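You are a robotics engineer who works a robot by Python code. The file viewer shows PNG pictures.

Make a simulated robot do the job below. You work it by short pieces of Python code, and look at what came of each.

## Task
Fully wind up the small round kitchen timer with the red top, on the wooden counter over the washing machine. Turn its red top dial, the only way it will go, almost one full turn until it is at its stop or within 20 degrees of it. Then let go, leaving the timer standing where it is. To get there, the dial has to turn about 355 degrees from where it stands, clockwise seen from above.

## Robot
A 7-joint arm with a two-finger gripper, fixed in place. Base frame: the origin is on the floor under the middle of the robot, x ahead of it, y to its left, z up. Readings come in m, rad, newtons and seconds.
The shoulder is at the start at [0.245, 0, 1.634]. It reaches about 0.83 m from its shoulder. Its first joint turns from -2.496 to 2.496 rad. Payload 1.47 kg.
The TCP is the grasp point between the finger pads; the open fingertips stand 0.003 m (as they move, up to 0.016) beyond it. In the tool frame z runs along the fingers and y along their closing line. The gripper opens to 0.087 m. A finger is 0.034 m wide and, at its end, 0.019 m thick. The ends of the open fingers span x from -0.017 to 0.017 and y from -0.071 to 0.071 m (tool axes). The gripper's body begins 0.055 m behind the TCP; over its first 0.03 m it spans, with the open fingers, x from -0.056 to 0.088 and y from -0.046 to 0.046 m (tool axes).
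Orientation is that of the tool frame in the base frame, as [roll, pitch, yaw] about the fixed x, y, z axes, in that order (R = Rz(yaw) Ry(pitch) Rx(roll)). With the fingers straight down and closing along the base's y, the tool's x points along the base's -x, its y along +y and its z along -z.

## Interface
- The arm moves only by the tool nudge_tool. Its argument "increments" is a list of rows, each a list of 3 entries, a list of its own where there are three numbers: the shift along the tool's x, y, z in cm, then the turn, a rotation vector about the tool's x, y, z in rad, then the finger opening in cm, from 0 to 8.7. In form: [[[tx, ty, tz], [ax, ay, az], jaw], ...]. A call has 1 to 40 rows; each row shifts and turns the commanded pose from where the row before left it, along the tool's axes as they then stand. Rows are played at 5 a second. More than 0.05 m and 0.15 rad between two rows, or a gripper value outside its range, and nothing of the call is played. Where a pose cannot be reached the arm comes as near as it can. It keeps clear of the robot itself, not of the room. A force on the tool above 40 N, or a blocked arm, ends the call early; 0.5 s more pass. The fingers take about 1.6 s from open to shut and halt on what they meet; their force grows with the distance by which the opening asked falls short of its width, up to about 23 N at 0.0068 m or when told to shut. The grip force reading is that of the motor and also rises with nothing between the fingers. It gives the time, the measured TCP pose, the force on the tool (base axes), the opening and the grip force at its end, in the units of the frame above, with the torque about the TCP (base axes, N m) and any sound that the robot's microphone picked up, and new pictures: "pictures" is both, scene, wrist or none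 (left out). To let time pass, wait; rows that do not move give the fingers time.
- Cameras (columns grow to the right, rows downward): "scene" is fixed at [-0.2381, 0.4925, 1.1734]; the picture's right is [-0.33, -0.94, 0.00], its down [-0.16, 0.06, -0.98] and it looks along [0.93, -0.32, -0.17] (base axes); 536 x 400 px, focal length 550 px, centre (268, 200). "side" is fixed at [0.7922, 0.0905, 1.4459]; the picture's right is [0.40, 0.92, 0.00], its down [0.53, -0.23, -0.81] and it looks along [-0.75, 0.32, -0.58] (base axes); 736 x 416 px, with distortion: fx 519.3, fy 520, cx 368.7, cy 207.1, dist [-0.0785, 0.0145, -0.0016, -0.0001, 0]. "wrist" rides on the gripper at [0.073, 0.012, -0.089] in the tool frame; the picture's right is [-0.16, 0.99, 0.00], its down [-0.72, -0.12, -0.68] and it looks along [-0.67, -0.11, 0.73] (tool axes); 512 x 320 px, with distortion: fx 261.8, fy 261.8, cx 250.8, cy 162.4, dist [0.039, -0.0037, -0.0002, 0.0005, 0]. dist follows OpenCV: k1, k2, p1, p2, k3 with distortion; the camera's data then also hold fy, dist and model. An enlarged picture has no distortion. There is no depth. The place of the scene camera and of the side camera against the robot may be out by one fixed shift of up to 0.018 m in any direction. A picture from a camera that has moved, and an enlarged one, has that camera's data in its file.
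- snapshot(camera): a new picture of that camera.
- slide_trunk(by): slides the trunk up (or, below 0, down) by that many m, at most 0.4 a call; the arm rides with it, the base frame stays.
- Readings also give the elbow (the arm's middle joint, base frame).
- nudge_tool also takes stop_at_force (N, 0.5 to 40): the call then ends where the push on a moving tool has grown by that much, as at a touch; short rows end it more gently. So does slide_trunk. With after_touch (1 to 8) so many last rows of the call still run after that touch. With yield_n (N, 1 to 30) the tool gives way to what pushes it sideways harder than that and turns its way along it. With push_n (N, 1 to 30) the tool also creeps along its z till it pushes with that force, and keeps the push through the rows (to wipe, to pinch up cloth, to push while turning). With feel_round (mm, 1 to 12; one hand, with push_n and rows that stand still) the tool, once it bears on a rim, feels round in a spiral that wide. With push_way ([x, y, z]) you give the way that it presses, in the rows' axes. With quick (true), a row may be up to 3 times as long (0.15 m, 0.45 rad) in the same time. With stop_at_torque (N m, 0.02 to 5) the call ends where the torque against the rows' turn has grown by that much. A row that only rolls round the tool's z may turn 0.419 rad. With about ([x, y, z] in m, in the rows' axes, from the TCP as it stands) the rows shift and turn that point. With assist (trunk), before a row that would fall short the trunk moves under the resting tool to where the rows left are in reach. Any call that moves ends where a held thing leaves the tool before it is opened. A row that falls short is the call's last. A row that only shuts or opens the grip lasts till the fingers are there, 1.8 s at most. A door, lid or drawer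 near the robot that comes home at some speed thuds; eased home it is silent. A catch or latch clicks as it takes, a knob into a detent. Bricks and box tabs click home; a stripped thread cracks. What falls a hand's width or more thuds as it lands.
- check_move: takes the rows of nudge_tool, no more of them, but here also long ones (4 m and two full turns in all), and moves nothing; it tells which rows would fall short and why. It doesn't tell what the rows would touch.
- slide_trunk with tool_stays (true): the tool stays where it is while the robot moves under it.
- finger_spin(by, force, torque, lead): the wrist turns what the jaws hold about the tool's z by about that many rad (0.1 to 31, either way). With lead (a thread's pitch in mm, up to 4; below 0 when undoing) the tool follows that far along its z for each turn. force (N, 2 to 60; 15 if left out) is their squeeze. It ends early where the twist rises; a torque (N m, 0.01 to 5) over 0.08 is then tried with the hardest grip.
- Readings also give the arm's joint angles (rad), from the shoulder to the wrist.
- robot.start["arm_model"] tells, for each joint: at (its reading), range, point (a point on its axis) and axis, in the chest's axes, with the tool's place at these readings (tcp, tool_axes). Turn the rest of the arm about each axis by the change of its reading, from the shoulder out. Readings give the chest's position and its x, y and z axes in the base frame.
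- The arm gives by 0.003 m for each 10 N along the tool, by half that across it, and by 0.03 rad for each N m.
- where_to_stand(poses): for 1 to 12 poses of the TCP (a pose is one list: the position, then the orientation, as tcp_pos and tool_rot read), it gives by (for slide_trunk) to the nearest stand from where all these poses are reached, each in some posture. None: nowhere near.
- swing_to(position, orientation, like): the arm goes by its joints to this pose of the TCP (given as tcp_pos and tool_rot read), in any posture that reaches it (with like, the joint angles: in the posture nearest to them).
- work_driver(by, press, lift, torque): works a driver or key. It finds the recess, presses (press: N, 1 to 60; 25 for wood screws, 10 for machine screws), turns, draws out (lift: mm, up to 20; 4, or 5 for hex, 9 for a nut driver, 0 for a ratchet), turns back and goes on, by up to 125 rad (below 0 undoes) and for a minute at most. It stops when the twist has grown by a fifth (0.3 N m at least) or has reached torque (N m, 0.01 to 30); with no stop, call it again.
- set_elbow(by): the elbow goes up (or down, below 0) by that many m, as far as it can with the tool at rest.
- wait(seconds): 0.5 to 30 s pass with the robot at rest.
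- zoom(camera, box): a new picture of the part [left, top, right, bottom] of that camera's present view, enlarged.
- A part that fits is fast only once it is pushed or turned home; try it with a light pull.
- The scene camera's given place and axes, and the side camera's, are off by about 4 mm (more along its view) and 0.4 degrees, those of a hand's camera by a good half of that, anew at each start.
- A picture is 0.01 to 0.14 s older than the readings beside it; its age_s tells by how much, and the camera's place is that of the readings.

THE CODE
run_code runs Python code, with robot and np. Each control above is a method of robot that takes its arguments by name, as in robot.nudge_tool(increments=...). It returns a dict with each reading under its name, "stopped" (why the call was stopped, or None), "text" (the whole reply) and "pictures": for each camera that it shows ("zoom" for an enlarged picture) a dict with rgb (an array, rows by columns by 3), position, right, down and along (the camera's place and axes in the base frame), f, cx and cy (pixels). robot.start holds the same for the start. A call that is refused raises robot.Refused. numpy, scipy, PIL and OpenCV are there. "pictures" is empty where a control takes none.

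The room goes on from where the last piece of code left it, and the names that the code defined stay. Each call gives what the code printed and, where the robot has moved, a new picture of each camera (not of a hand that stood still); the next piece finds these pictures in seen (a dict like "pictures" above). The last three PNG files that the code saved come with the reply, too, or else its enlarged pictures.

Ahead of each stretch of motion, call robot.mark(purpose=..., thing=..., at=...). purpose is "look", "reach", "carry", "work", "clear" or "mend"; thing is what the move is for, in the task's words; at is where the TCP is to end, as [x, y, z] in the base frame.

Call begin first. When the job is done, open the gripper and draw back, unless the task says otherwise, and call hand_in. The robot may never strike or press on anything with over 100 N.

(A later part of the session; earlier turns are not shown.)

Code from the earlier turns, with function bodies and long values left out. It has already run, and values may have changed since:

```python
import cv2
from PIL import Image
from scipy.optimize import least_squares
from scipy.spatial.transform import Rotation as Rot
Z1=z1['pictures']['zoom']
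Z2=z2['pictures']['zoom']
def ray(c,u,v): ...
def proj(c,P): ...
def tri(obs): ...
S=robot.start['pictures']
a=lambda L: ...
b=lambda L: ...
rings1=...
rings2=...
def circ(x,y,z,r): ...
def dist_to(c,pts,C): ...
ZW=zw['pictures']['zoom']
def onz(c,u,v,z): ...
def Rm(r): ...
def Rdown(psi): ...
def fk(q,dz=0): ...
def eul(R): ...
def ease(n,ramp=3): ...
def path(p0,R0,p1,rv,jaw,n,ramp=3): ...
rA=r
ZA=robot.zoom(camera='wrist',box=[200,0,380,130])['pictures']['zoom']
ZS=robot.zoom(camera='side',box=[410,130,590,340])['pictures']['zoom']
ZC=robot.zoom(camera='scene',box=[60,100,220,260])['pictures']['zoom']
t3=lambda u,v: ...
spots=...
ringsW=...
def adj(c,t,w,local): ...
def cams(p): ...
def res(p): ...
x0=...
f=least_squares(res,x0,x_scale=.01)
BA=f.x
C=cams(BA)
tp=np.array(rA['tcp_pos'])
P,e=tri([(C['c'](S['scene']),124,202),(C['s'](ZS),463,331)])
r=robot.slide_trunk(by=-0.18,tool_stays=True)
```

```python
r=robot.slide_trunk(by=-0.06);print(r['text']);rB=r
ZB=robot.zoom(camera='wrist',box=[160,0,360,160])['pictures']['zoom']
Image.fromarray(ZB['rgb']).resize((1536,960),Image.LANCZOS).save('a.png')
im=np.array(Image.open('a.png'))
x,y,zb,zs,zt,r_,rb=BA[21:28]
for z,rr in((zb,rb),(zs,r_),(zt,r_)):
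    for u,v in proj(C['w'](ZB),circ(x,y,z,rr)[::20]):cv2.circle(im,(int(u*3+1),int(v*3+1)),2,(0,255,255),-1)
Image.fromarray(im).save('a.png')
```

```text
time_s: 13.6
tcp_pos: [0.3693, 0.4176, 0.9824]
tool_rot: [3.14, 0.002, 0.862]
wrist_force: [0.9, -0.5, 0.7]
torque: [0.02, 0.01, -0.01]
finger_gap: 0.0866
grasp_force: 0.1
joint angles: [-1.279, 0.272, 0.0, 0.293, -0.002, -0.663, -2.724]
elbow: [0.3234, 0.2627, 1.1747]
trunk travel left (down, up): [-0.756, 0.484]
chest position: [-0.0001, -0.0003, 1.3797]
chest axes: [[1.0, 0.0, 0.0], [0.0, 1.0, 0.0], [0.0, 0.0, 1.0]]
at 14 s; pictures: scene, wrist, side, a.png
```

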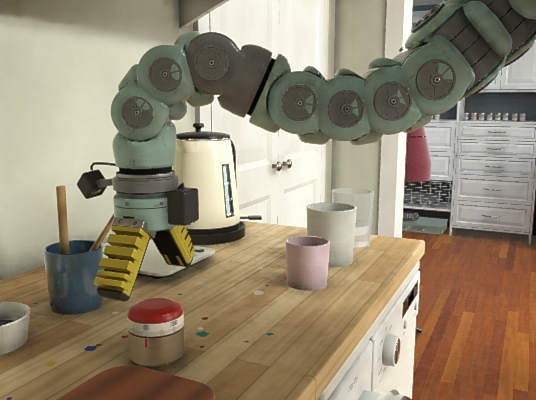

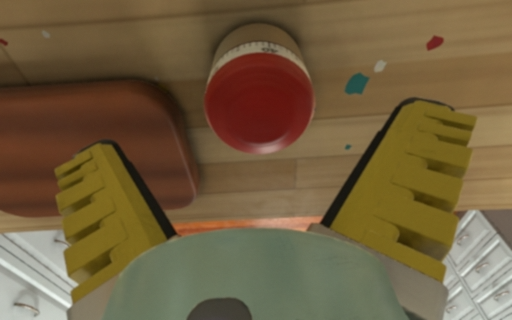

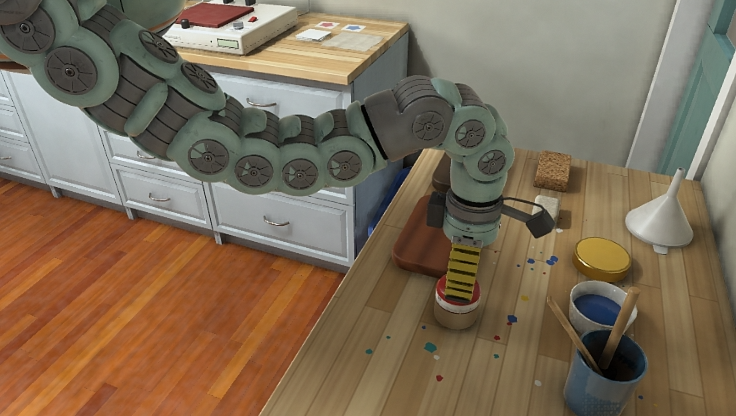

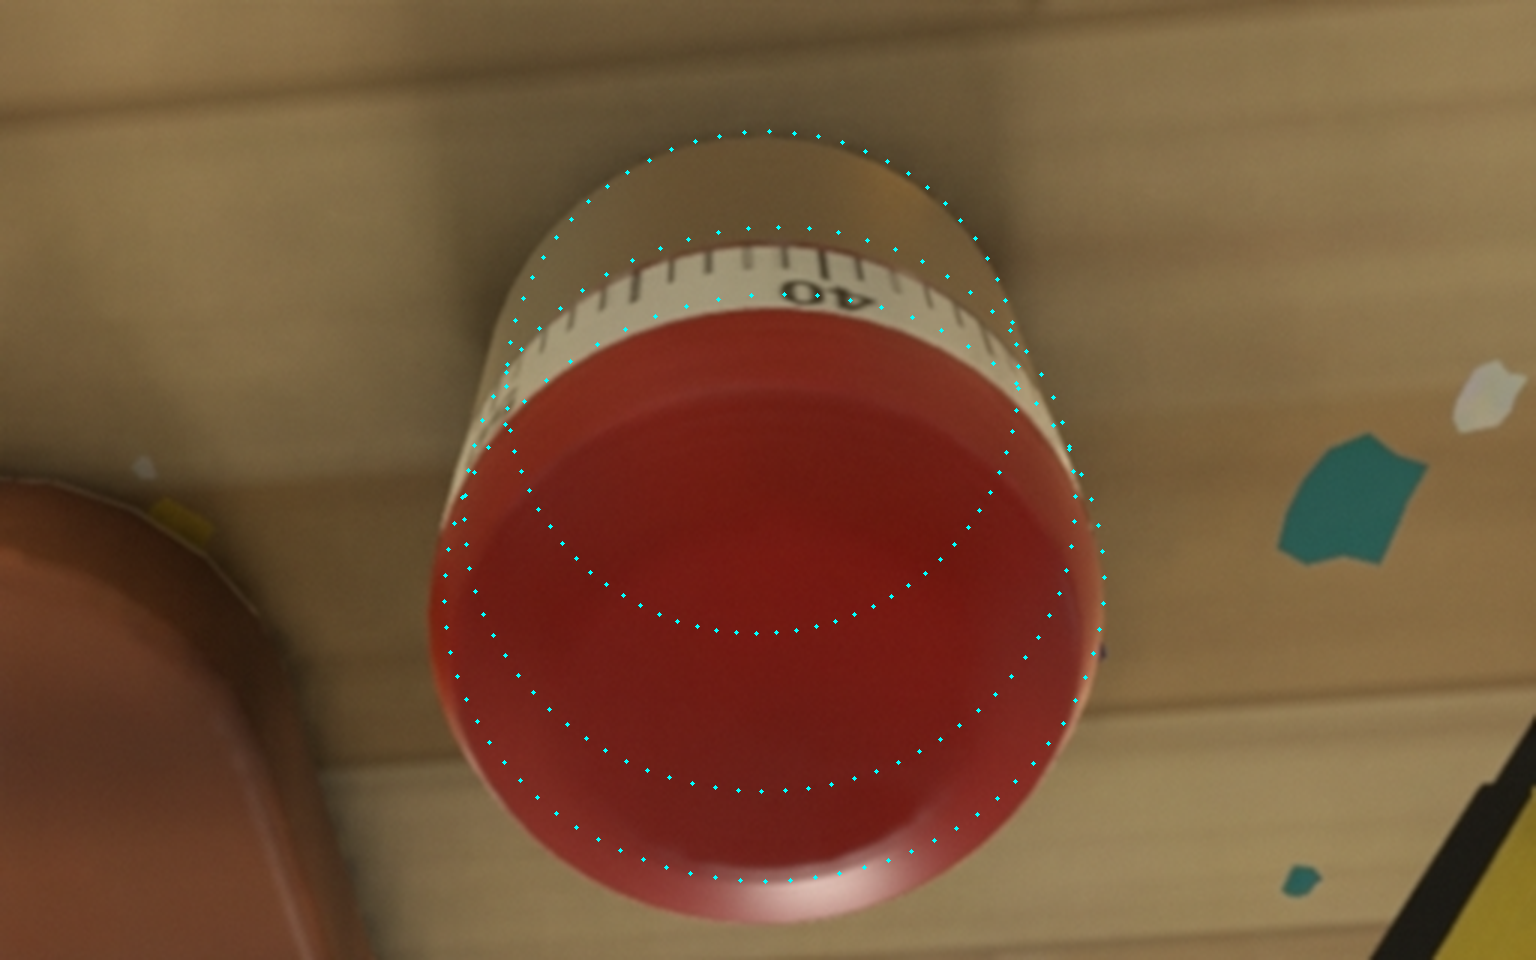

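```python
spots['teal'].append(('w',ZB,*t3(1352,503)));spots['white'].append(('w',ZB,*t3(1487,396)));spots['t2'].append(('w',ZB,*t3(1301,881)))
ringsB={'band':np.array([t3(*p) for p in [(445,520),(480,450),(540,384),(610,339),(690,314),(770,308),(860,320),(940,350),(1010,398),(1070,470)]])}
def res2(p):
    C=cams(p);x,y,zb,zs,zt,r_,rb=p[21:28]
    o=list(res(p))+dist_to(C['w'](ZB),ringsB['band'],circ(x,y,zt,r_))
    ax=Rm(rA)[:,2];tp=np.array(rA['tcp_pos'])
    for t,c,u,v in(('c',ZC,(386+723)/4,135/2),('s',ZS,(532+772)/4,125/2)):
        cc=C[t](c);n=np.cross(ray(cc,u,v),ax);n/=np.linalg.norm(n);o.append(n@(tp-cc['position'])/.0005)
    return np.array(o)
f=least_squares(res2,BA,x_scale=.01);BA2=f.x;C=cams(BA2)
print(BA2[:9],BA2[21:28],np.std(f.fun),f.fun[-2:])
def pose(r): return np.array(r['tcp_pos']),Rm(r)
p,R=pose(rB)
G=np.array([*BA2[21:23],BA2[25]-.003]);print(G)
rv=Rot.from_matrix(R.T@Rdown(-4.1)).as_rotvec()
rows=path(p,R,G,rv,8.0,6,2)
print(robot.check_move(increments=rows+[[[0,0,.5],[0,0,0],8]]+[[[0,0,0],[0,0,.3],8]]*20)['text'])
```

```text
[ 0.009  -0.0057  0.0033  0.0011 -0.0015 -0.0013 -0.007  -0.006  -0.0072] [0.3699 0.4119 0.8924 0.9254 0.9415 0.0308 0.0296] 0.7892463490836318 [-0.4608  0.2499]
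[0.3699 0.4119 0.9385]
every row is in reach
at 14 s; pictures: scene, wrist, side
```

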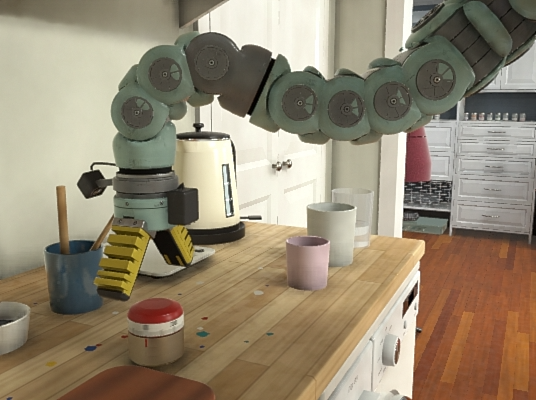

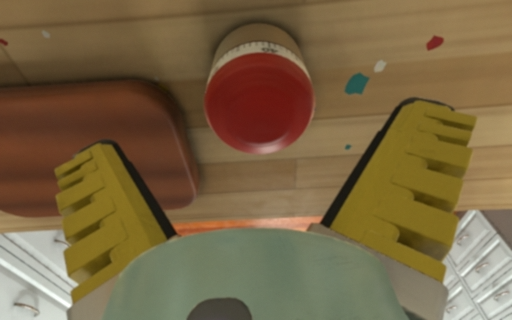

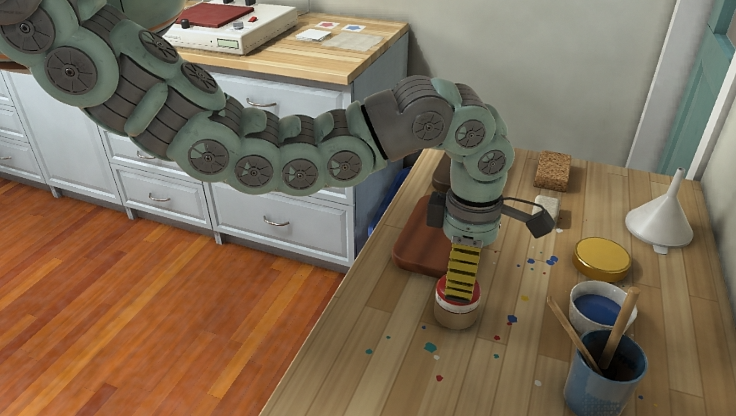

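```python
G=np.array([.3698,.4122,.938])
robot.mark(purpose='reach',thing="the kitchen timer's red top dial",at=G.tolist())
r=robot.nudge_tool(increments=path(p,R,G,rv,8.2,6,2));print(r['text'])
def look(box1=[95,255,215,375],box2=[405,235,515,340]):
    A=robot.zoom(camera='scene',box=box1)['pictures']['zoom'];B=robot.zoom(camera='side',box=box2)['pictures']['zoom']
    Image.fromarray(A['rgb']).resize((1072,800),Image.LANCZOS).save('a.png')
    Image.fromarray(B['rgb']).resize((1472,832),Image.LANCZOS).save('b.png')
    return A,B
A,B=look()
```

```text
time_s: 15.2
tcp_pos: [0.3695, 0.4102, 0.9369]
tool_rot: [-3.141, 0.002, 0.958]
wrist_force: [0.0, 0.1, -0.5]
torque: [0.0, 0.01, 0.0]
finger_gap: 0.0825
grasp_force: 1.0
joint angles: [-1.283, 0.26, 0.003, 0.253, 0.005, -0.597, -2.824]
elbow: [0.3216, 0.2538, 1.1588]
joints allow a turn about the tool's z of: [5.76, -0.175]
trunk travel left (down, up): [-0.756, 0.484]
chest position: [-0.0001, -0.0003, 1.3797]
chest axes: [[1.0, 0.0, 0.0], [0.0, 1.0, 0.0], [0.0, 0.0, 1.0]]
at 15 s; pictures: scene, wrist, side, a.png, b.png
```

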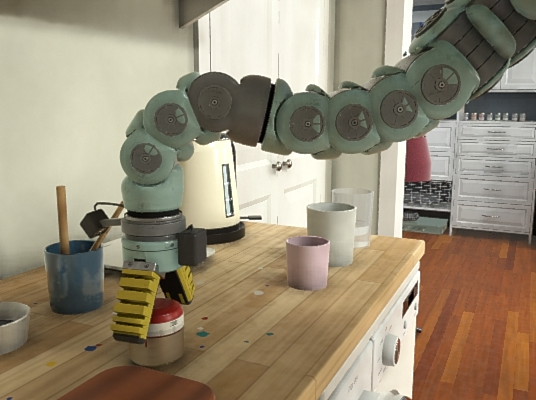

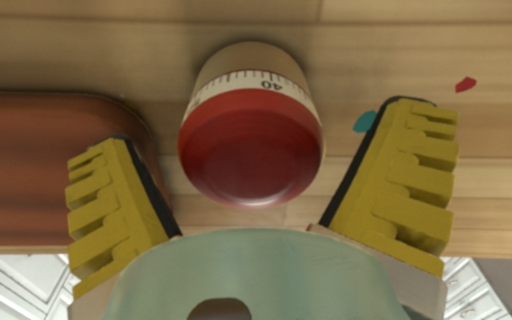

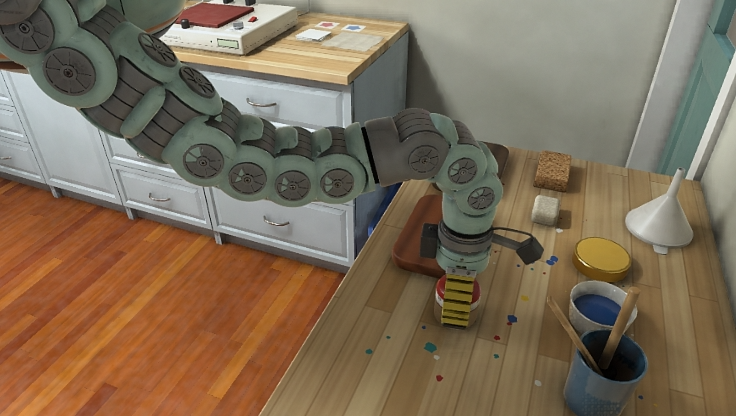

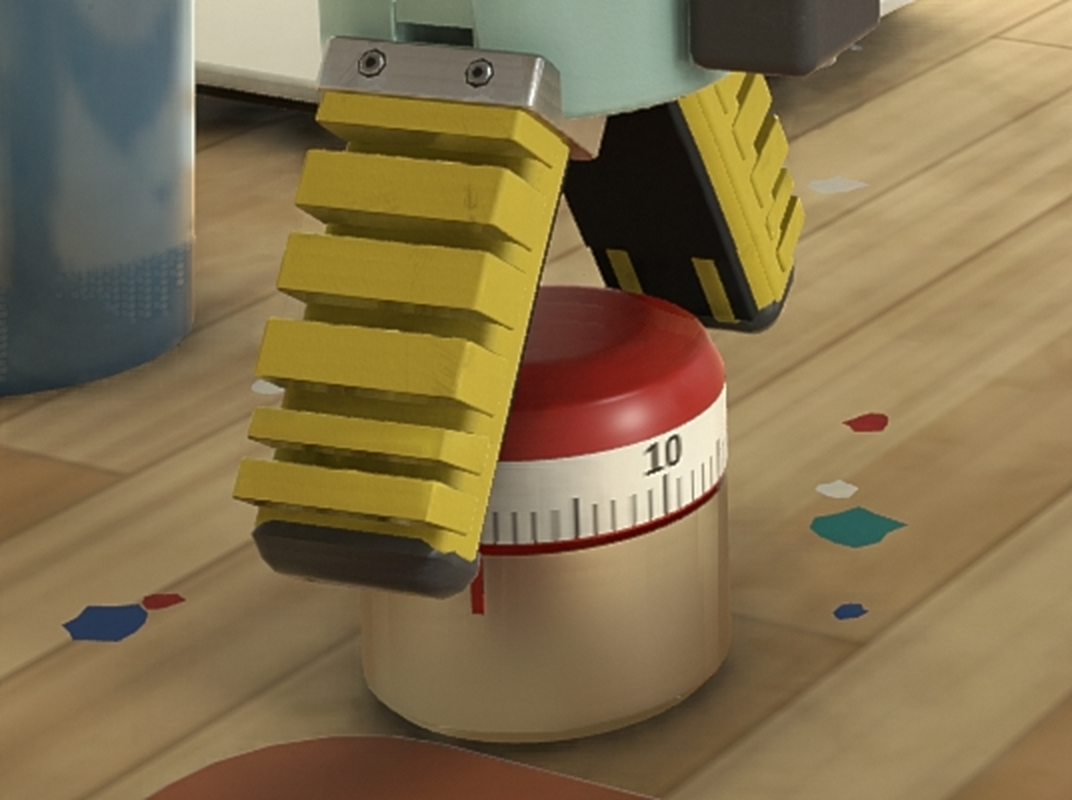

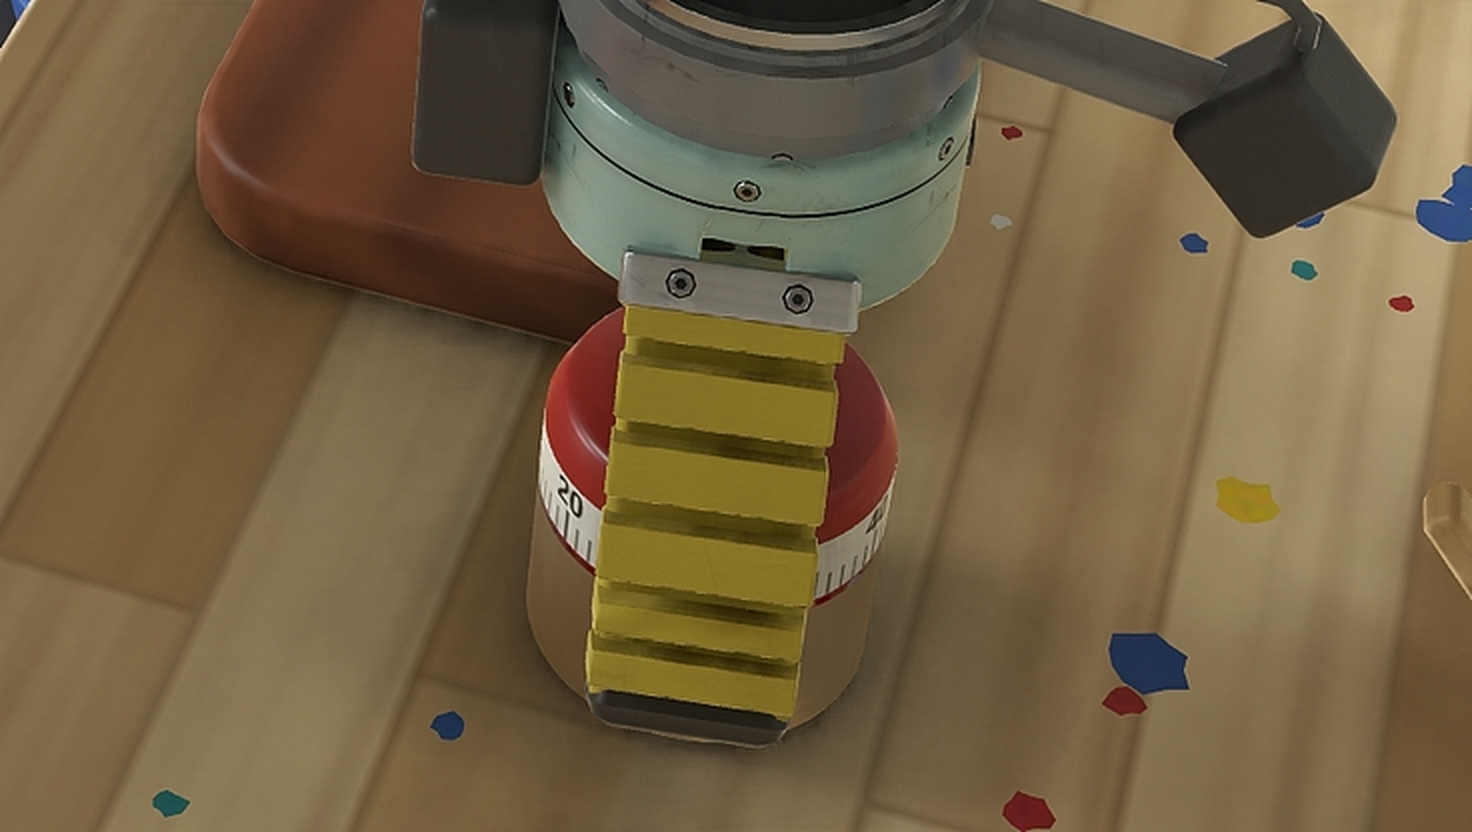

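```python
p,R=pose(r)
d=R.T@(np.array([.3696,.4118,p[2]])-p)*100
robot.mark(purpose='reach',thing="the kitchen timer's red top dial",at=[.3696,.4118,.937])
r=robot.nudge_tool(increments=[[d.tolist(),[0,0,0],7.2],[[0,0,0],[0,0,0],5.0]]);print(r['text']);rG=r
A,B=look()
```

```text
time_s: 16.3
tcp_pos: [0.3699, 0.4125, 0.9361]
tool_rot: [-3.141, 0.002, 0.96]
wrist_force: [0.1, 0.2, 0.2]
torque: [0.03, 0.0, 0.01]
finger_gap: 0.0598
grasp_force: 18.5
joint angles: [-1.281, 0.264, 0.003, 0.246, 0.005, -0.592, -2.826]
elbow: [0.3217, 0.26, 1.1565]
joints allow a turn about the tool's z of: [5.76, -0.175]
trunk travel left (down, up): [-0.756, 0.484]
chest position: [-0.0002, -0.0004, 1.3797]
chest axes: [[1.0, 0.0, -0.0001], [0.0, 1.0, -0.0001], [0.0001, 0.0001, 1.0]]
at 16 s; pictures: scene, wrist, side, a.png, b.png
```

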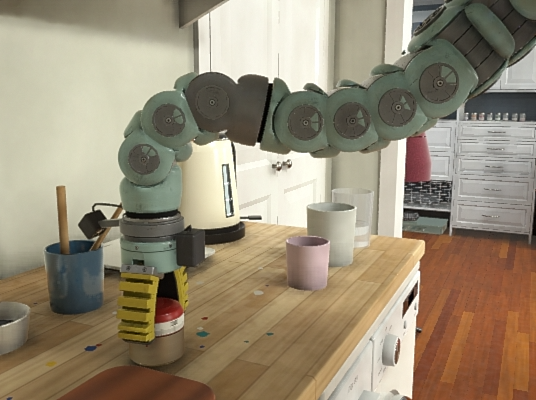

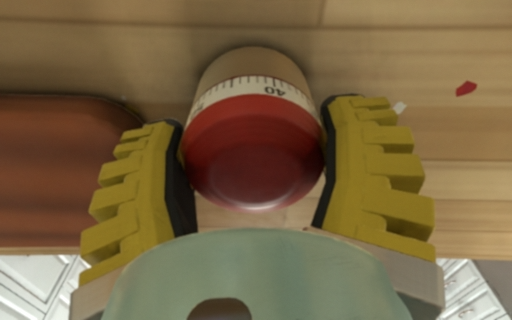

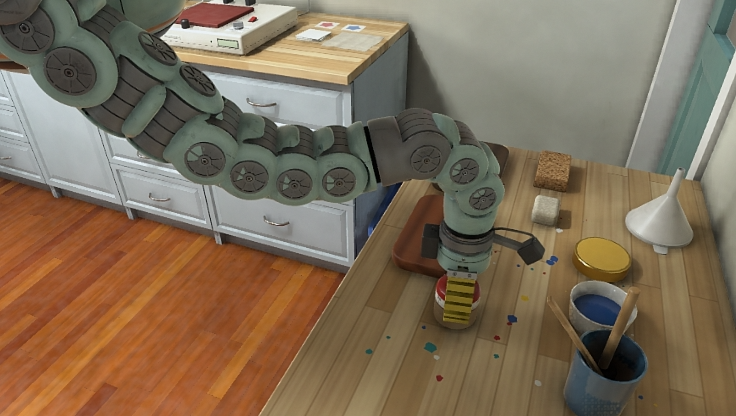

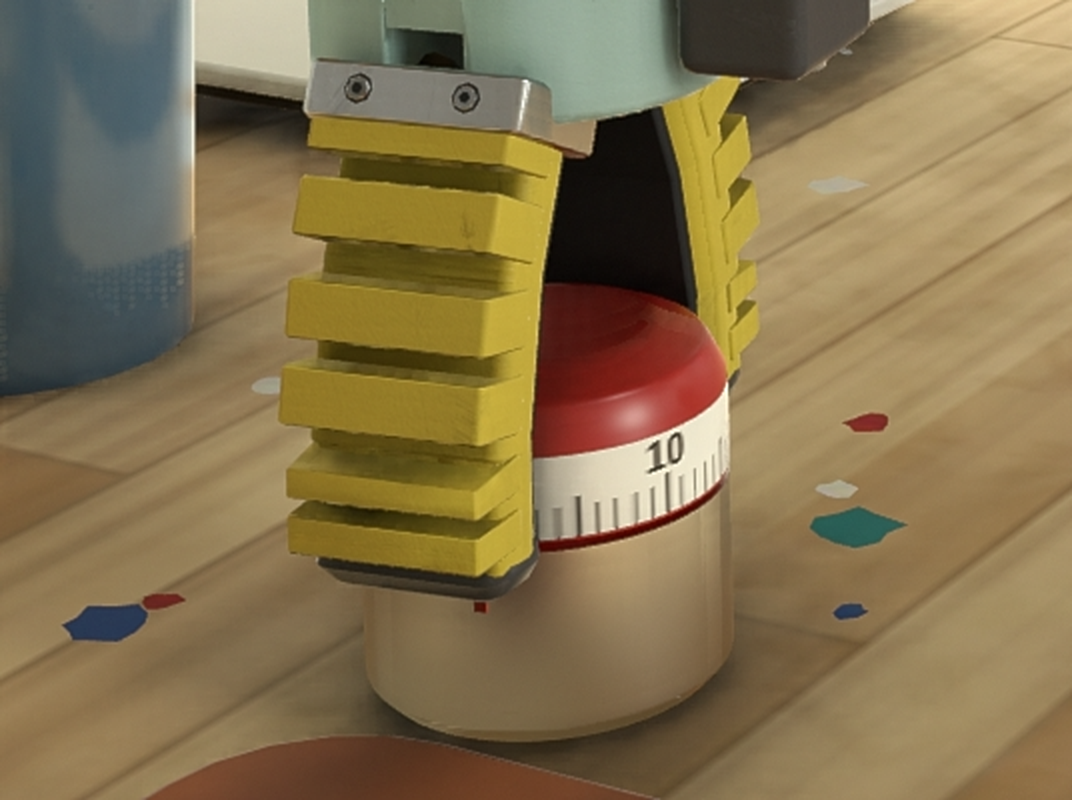

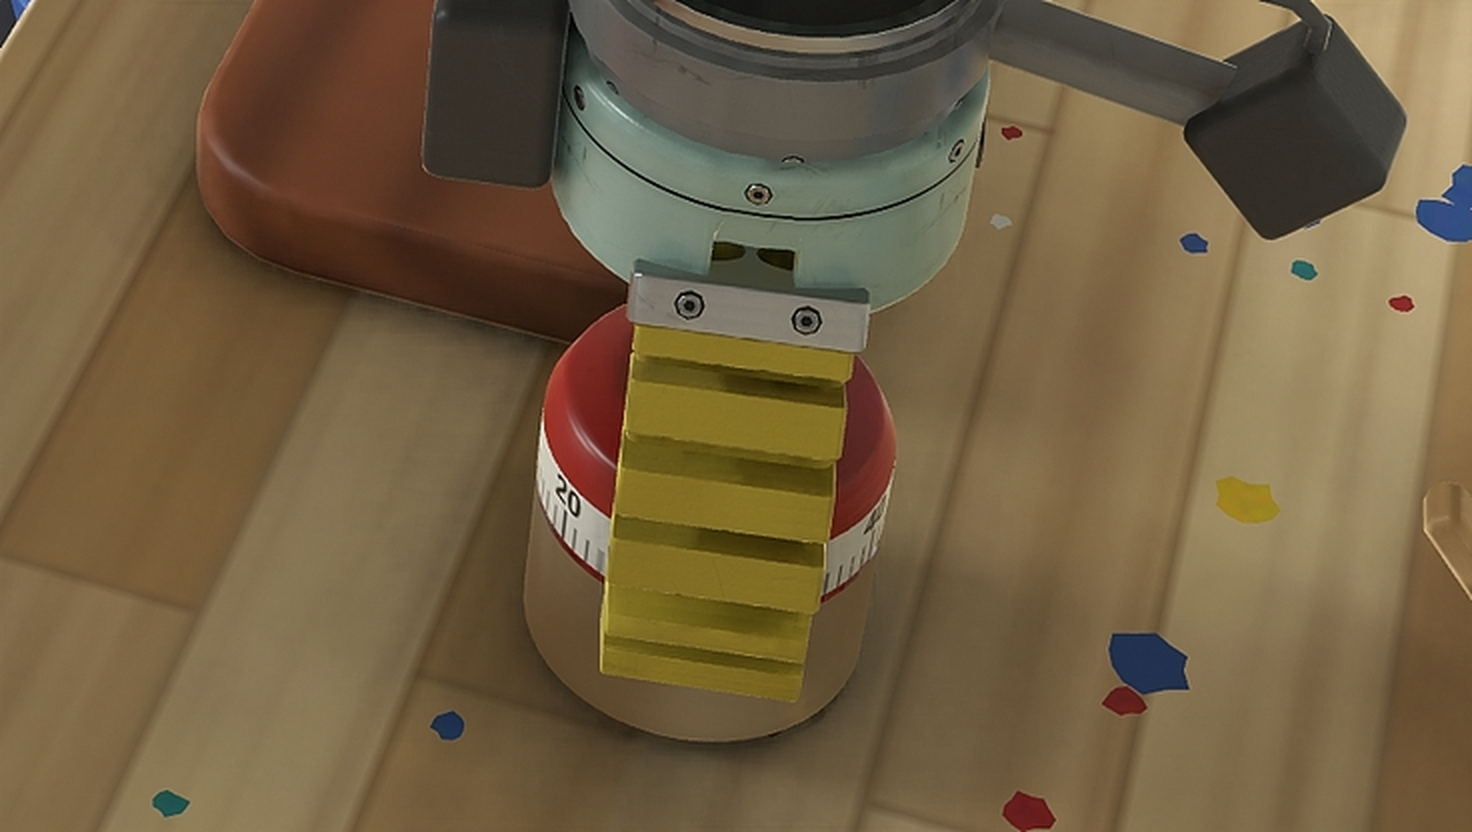

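```python
p,R=pose(rG)
A=robot.zoom(camera='scene',box=[112,305,192,365])['pictures']['zoom']
im=np.array(Image.fromarray(A['rgb']).resize((1608,1200),Image.LANCZOS))
cA=C['c'](A)
for zz in(0,.005,.01,.015):
    u,v=proj(cA,p+R@[-.017,-.0305,zz])[0];cv2.circle(im,(int(u*3+1),int(v*3+1)),4,(0,255,0),-1)
x,y,zb,zs,zt,r_,rb=BA2[21:28]
for z,rr in((zs,r_),):
    for u,v in proj(cA,circ(x,y,z,rr)[::20]):cv2.circle(im,(int(u*3+1),int(v*3+1)),2,(0,255,255),-1)
Image.fromarray(im).save('a.png')
W=robot.zoom(camera='wrist',box=[150,50,370,190])['pictures']['zoom']
Image.fromarray(np.clip((W['rgb']/255.)**.6*255,0,255).astype('uint8')).resize((1536,960),Image.LANCZOS).save('b.png')
```

```text
at 16 s; pictures: a.png, b.png
```

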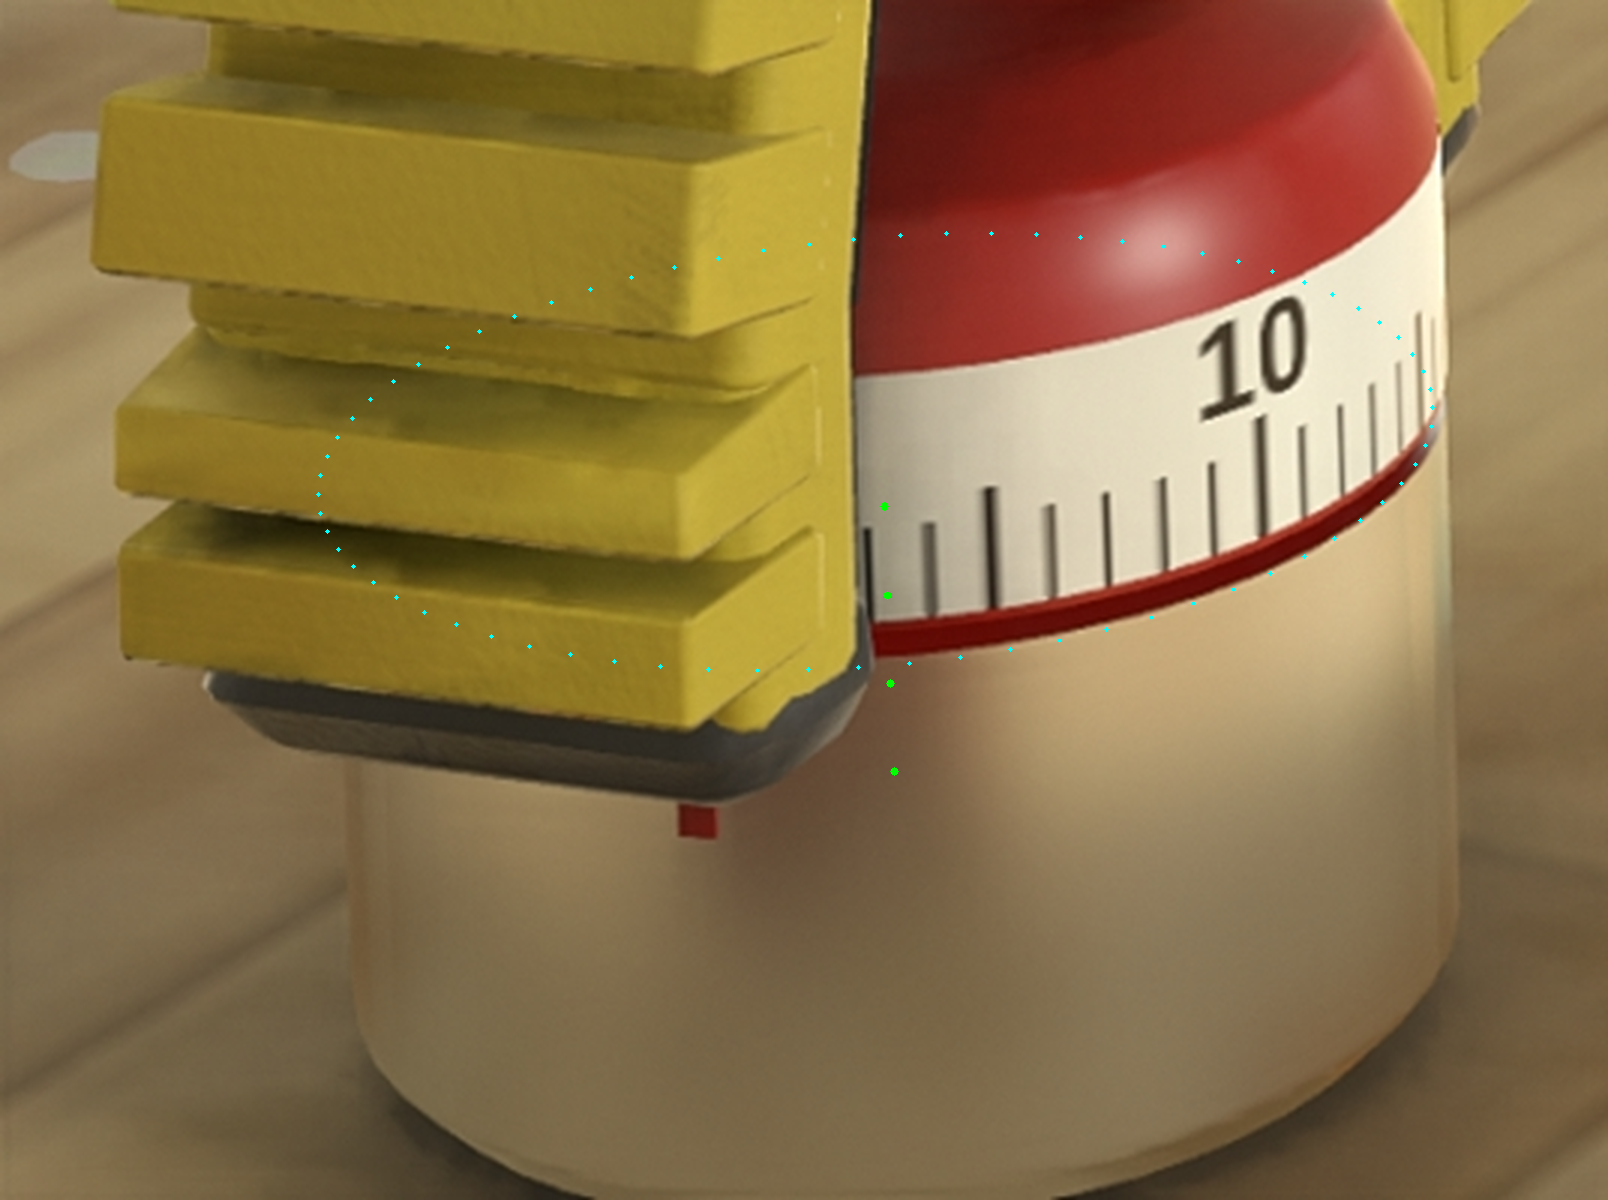

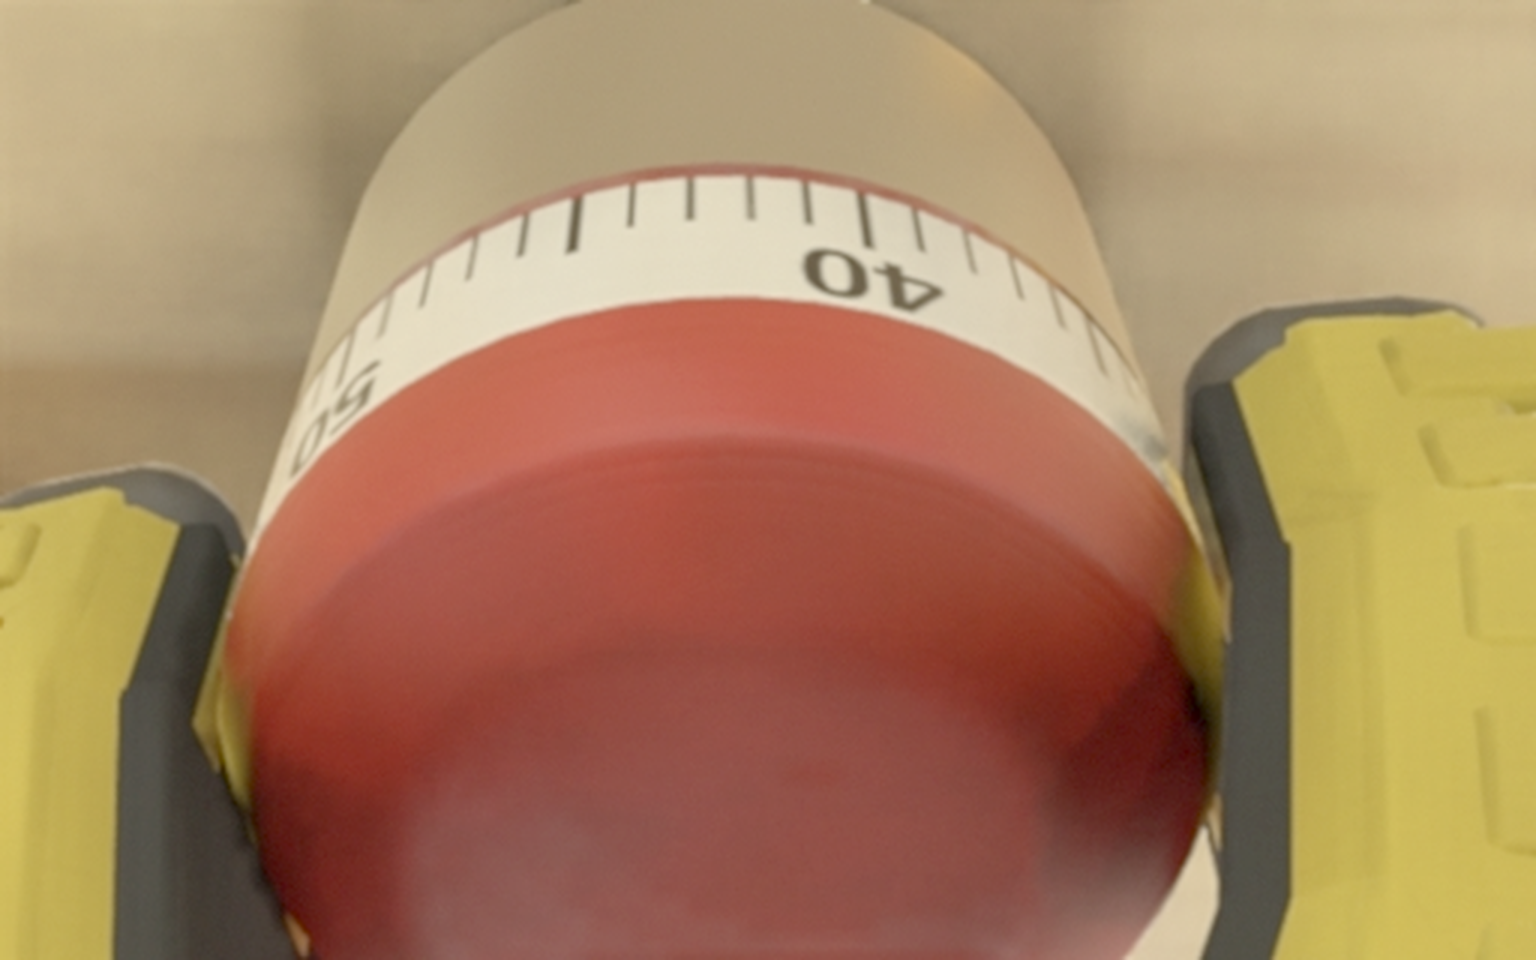

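```python
def psi(r):
    M=np.diag([-1.,1,-1])@Rm(r);return np.arctan2(M[1,0],M[0,0])
robot.mark(purpose='work',thing="the kitchen timer's red top dial",at=[.3699,.4125,.935])
J=5.0
r=robot.nudge_tool(increments=[[[0,0,0],[0,0,0],J]]*4+[[[0,0,0],[0,0,a_],J] for a_ in(.08,.14,.08)],push_n=9);print(r['text']);r1=r
def look1(name='a.png'):
    A=robot.zoom(camera='scene',box=[110,285,210,375])['pictures']['zoom']
    Image.fromarray(A['rgb']).resize((1072,800),Image.LANCZOS).save(name);return A
A1=look1()
```

```text
time_s: 18.1
tcp_pos: [0.37, 0.4135, 0.9368]
tool_rot: [3.141, -0.006, 0.665]
wrist_force: [-0.8, -3.1, 8.9]
torque: [-0.1, 0.02, 0.03]
finger_gap: 0.0601
grasp_force: 18.8
joint angles: [-1.265, 0.262, -0.01, 0.246, -0.017, -0.59, -2.531]
elbow: [0.3222, 0.2577, 1.1544]
joints allow a turn about the tool's z of: [5.411, -0.349]
trunk travel left (down, up): [-0.756, 0.484]
chest position: [0.0002, -0.0002, 1.3798]
chest axes: [[1.0, 0.0, 0.0005], [0.0, 1.0, 0.0002], [-0.0005, -0.0002, 1.0]]
at 18 s; pictures: scene, wrist, side, a.png
```

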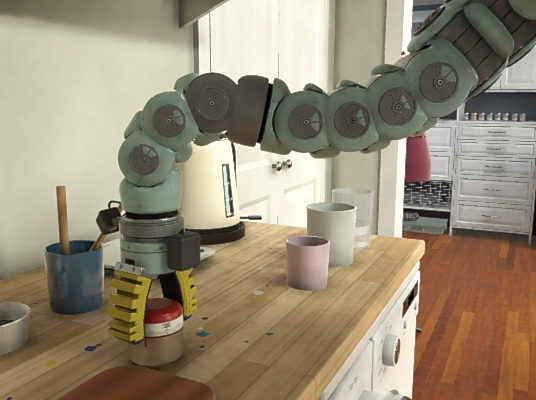

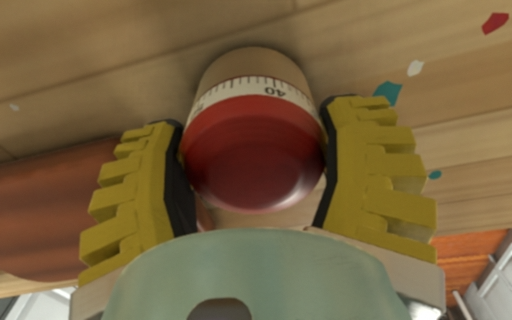

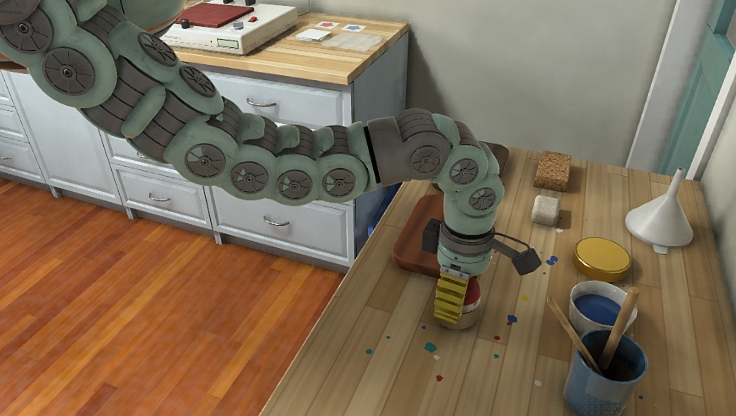

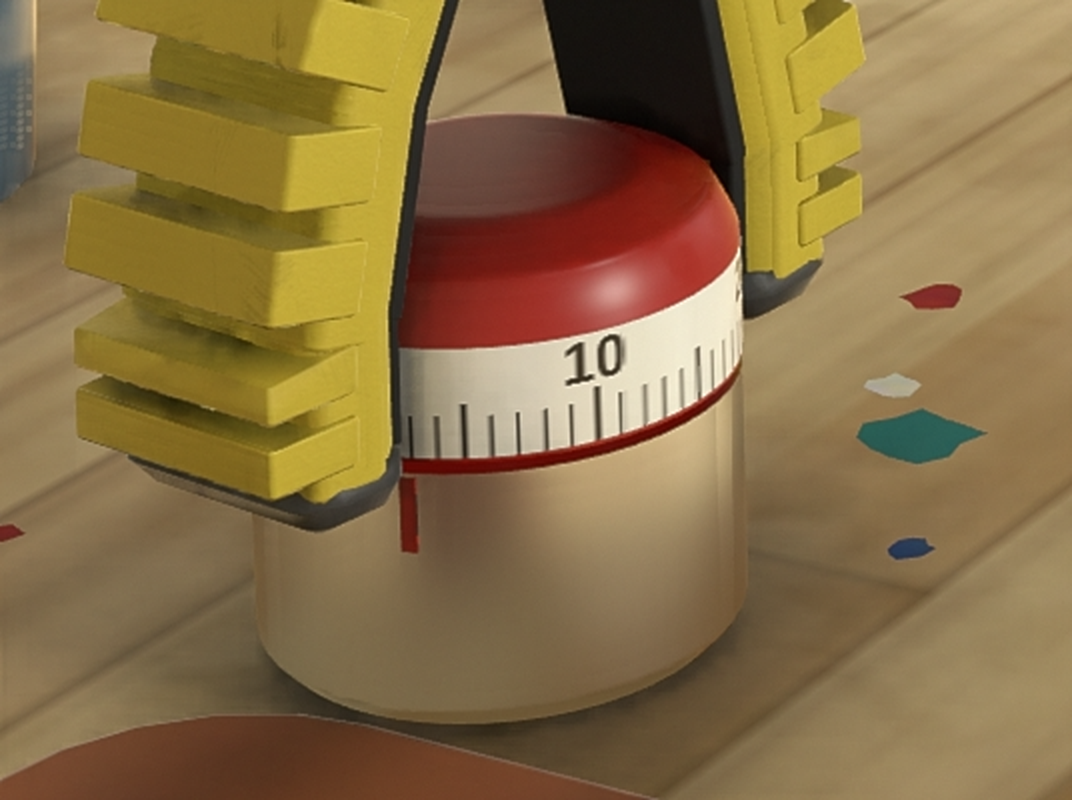

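```python
def turn_rows(r,ang,n,shift=np.zeros(3),ramp=2):
    p,R=pose(r);return path(p,R,p+shift,[0,0,ang],J,n,ramp)
r=robot.nudge_tool(increments=turn_rows(r,1.6,13,np.array([0,-.0004,0])),push_n=10,about=[-.0007,0,0]);print(r['text']);r2=r
A2=look1()
```

```text
time_s: 21.1
tcp_pos: [0.37, 0.4125, 0.935]
tool_rot: [-3.14, 0.006, -0.935]
wrist_force: [-1.7, -2.4, 10.1]
torque: [0.05, -0.03, 0.03]
finger_gap: 0.0601
grasp_force: 18.4
joint angles: [-1.164, 0.262, -0.084, 0.243, -0.119, -0.586, -0.944]
elbow: [0.3188, 0.2594, 1.1567]
joints allow a turn about the tool's z of: [3.84, -2.094]
trunk travel left (down, up): [-0.756, 0.484]
chest position: [0.0002, -0.0001, 1.3798]
chest axes: [[1.0, 0.0, 0.0006], [0.0, 1.0, 0.0004], [-0.0006, -0.0004, 1.0]]
at 21 s; pictures: scene, wrist, side, a.png
```

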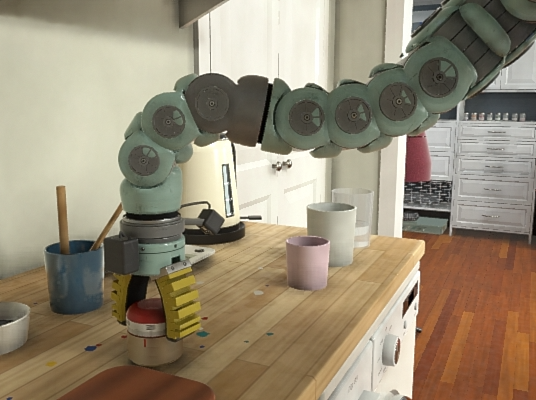

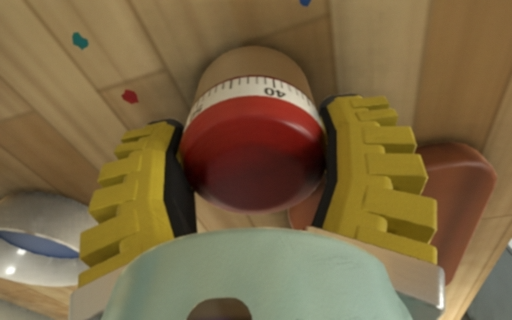

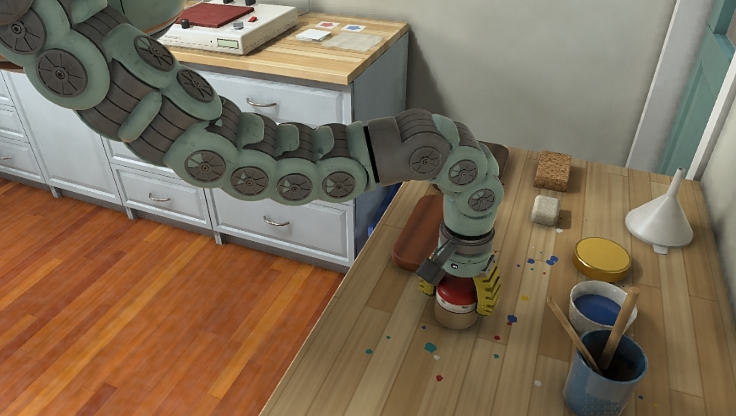

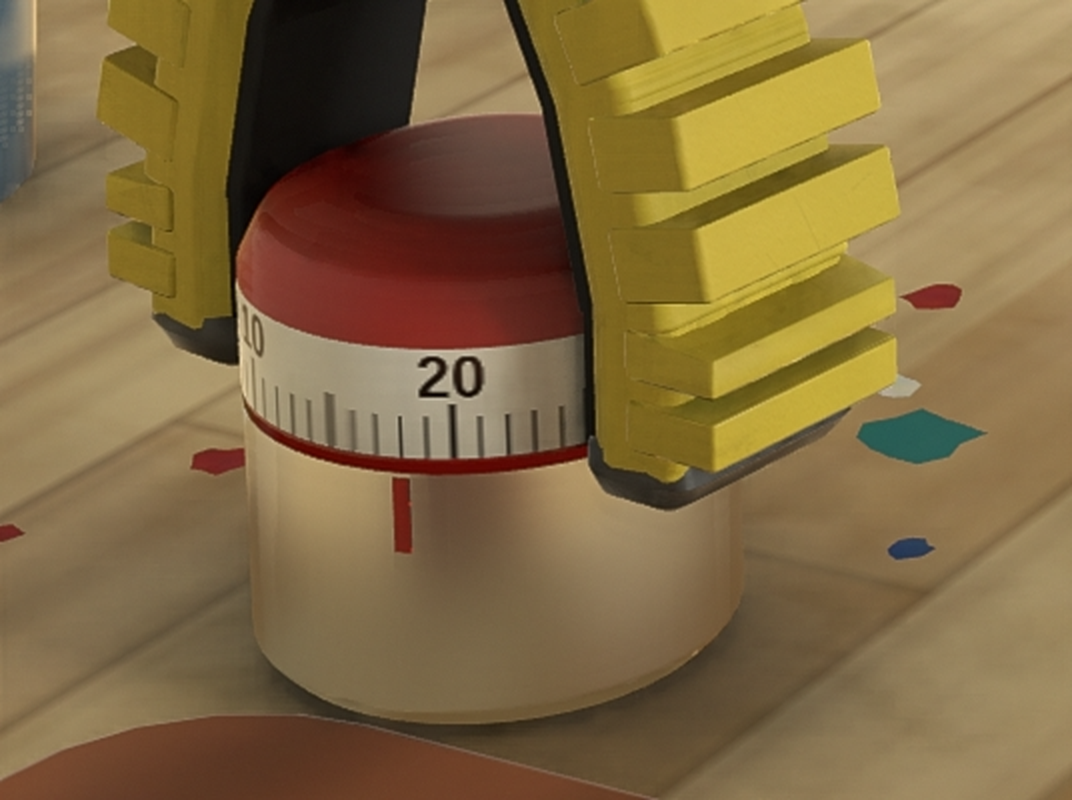

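```python
r=robot.nudge_tool(increments=turn_rows(r,2.3,18,np.array([-.0003,-.0005,0])),push_n=10,about=[-.0007,0,0]);print(r['text']);r3=r
A3=look1()
print(robot.check_move(increments=[[[0,0,0],[0,0,.1],J]]*22)['text'])
```

```text
time_s: 25.1
tcp_pos: [0.3698, 0.4142, 0.9336]
tool_rot: [3.137, 0.004, 3.043]
wrist_force: [1.7, -0.4, 9.8]
torque: [-0.14, 0.03, 0.05]
finger_gap: 0.0601
grasp_force: 19.0
joint angles: [-1.07, 0.264, -0.157, 0.23, -0.225, -0.578, 1.356]
elbow: [0.3198, 0.2565, 1.1578]
joints allow a turn about the tool's z of: [1.571, -4.363]
trunk travel left (down, up): [-0.756, 0.484]
chest position: [0.0003, 0.0, 1.3797]
chest axes: [[1.0, 0.0, 0.0008], [0.0, 1.0, 0.0006], [-0.0008, -0.0006, 1.0]]
would fall short: row 20, 21, 22 (row 20: joint 7 at its end (1 is at the shoulder); short by 0.001 m and 0.105 rad; another posture of the arm reaches the last pose; with assist the robot looks for a place from which the rows are in reach)
at 25 s; pictures: scene, wrist, side, a.png
```

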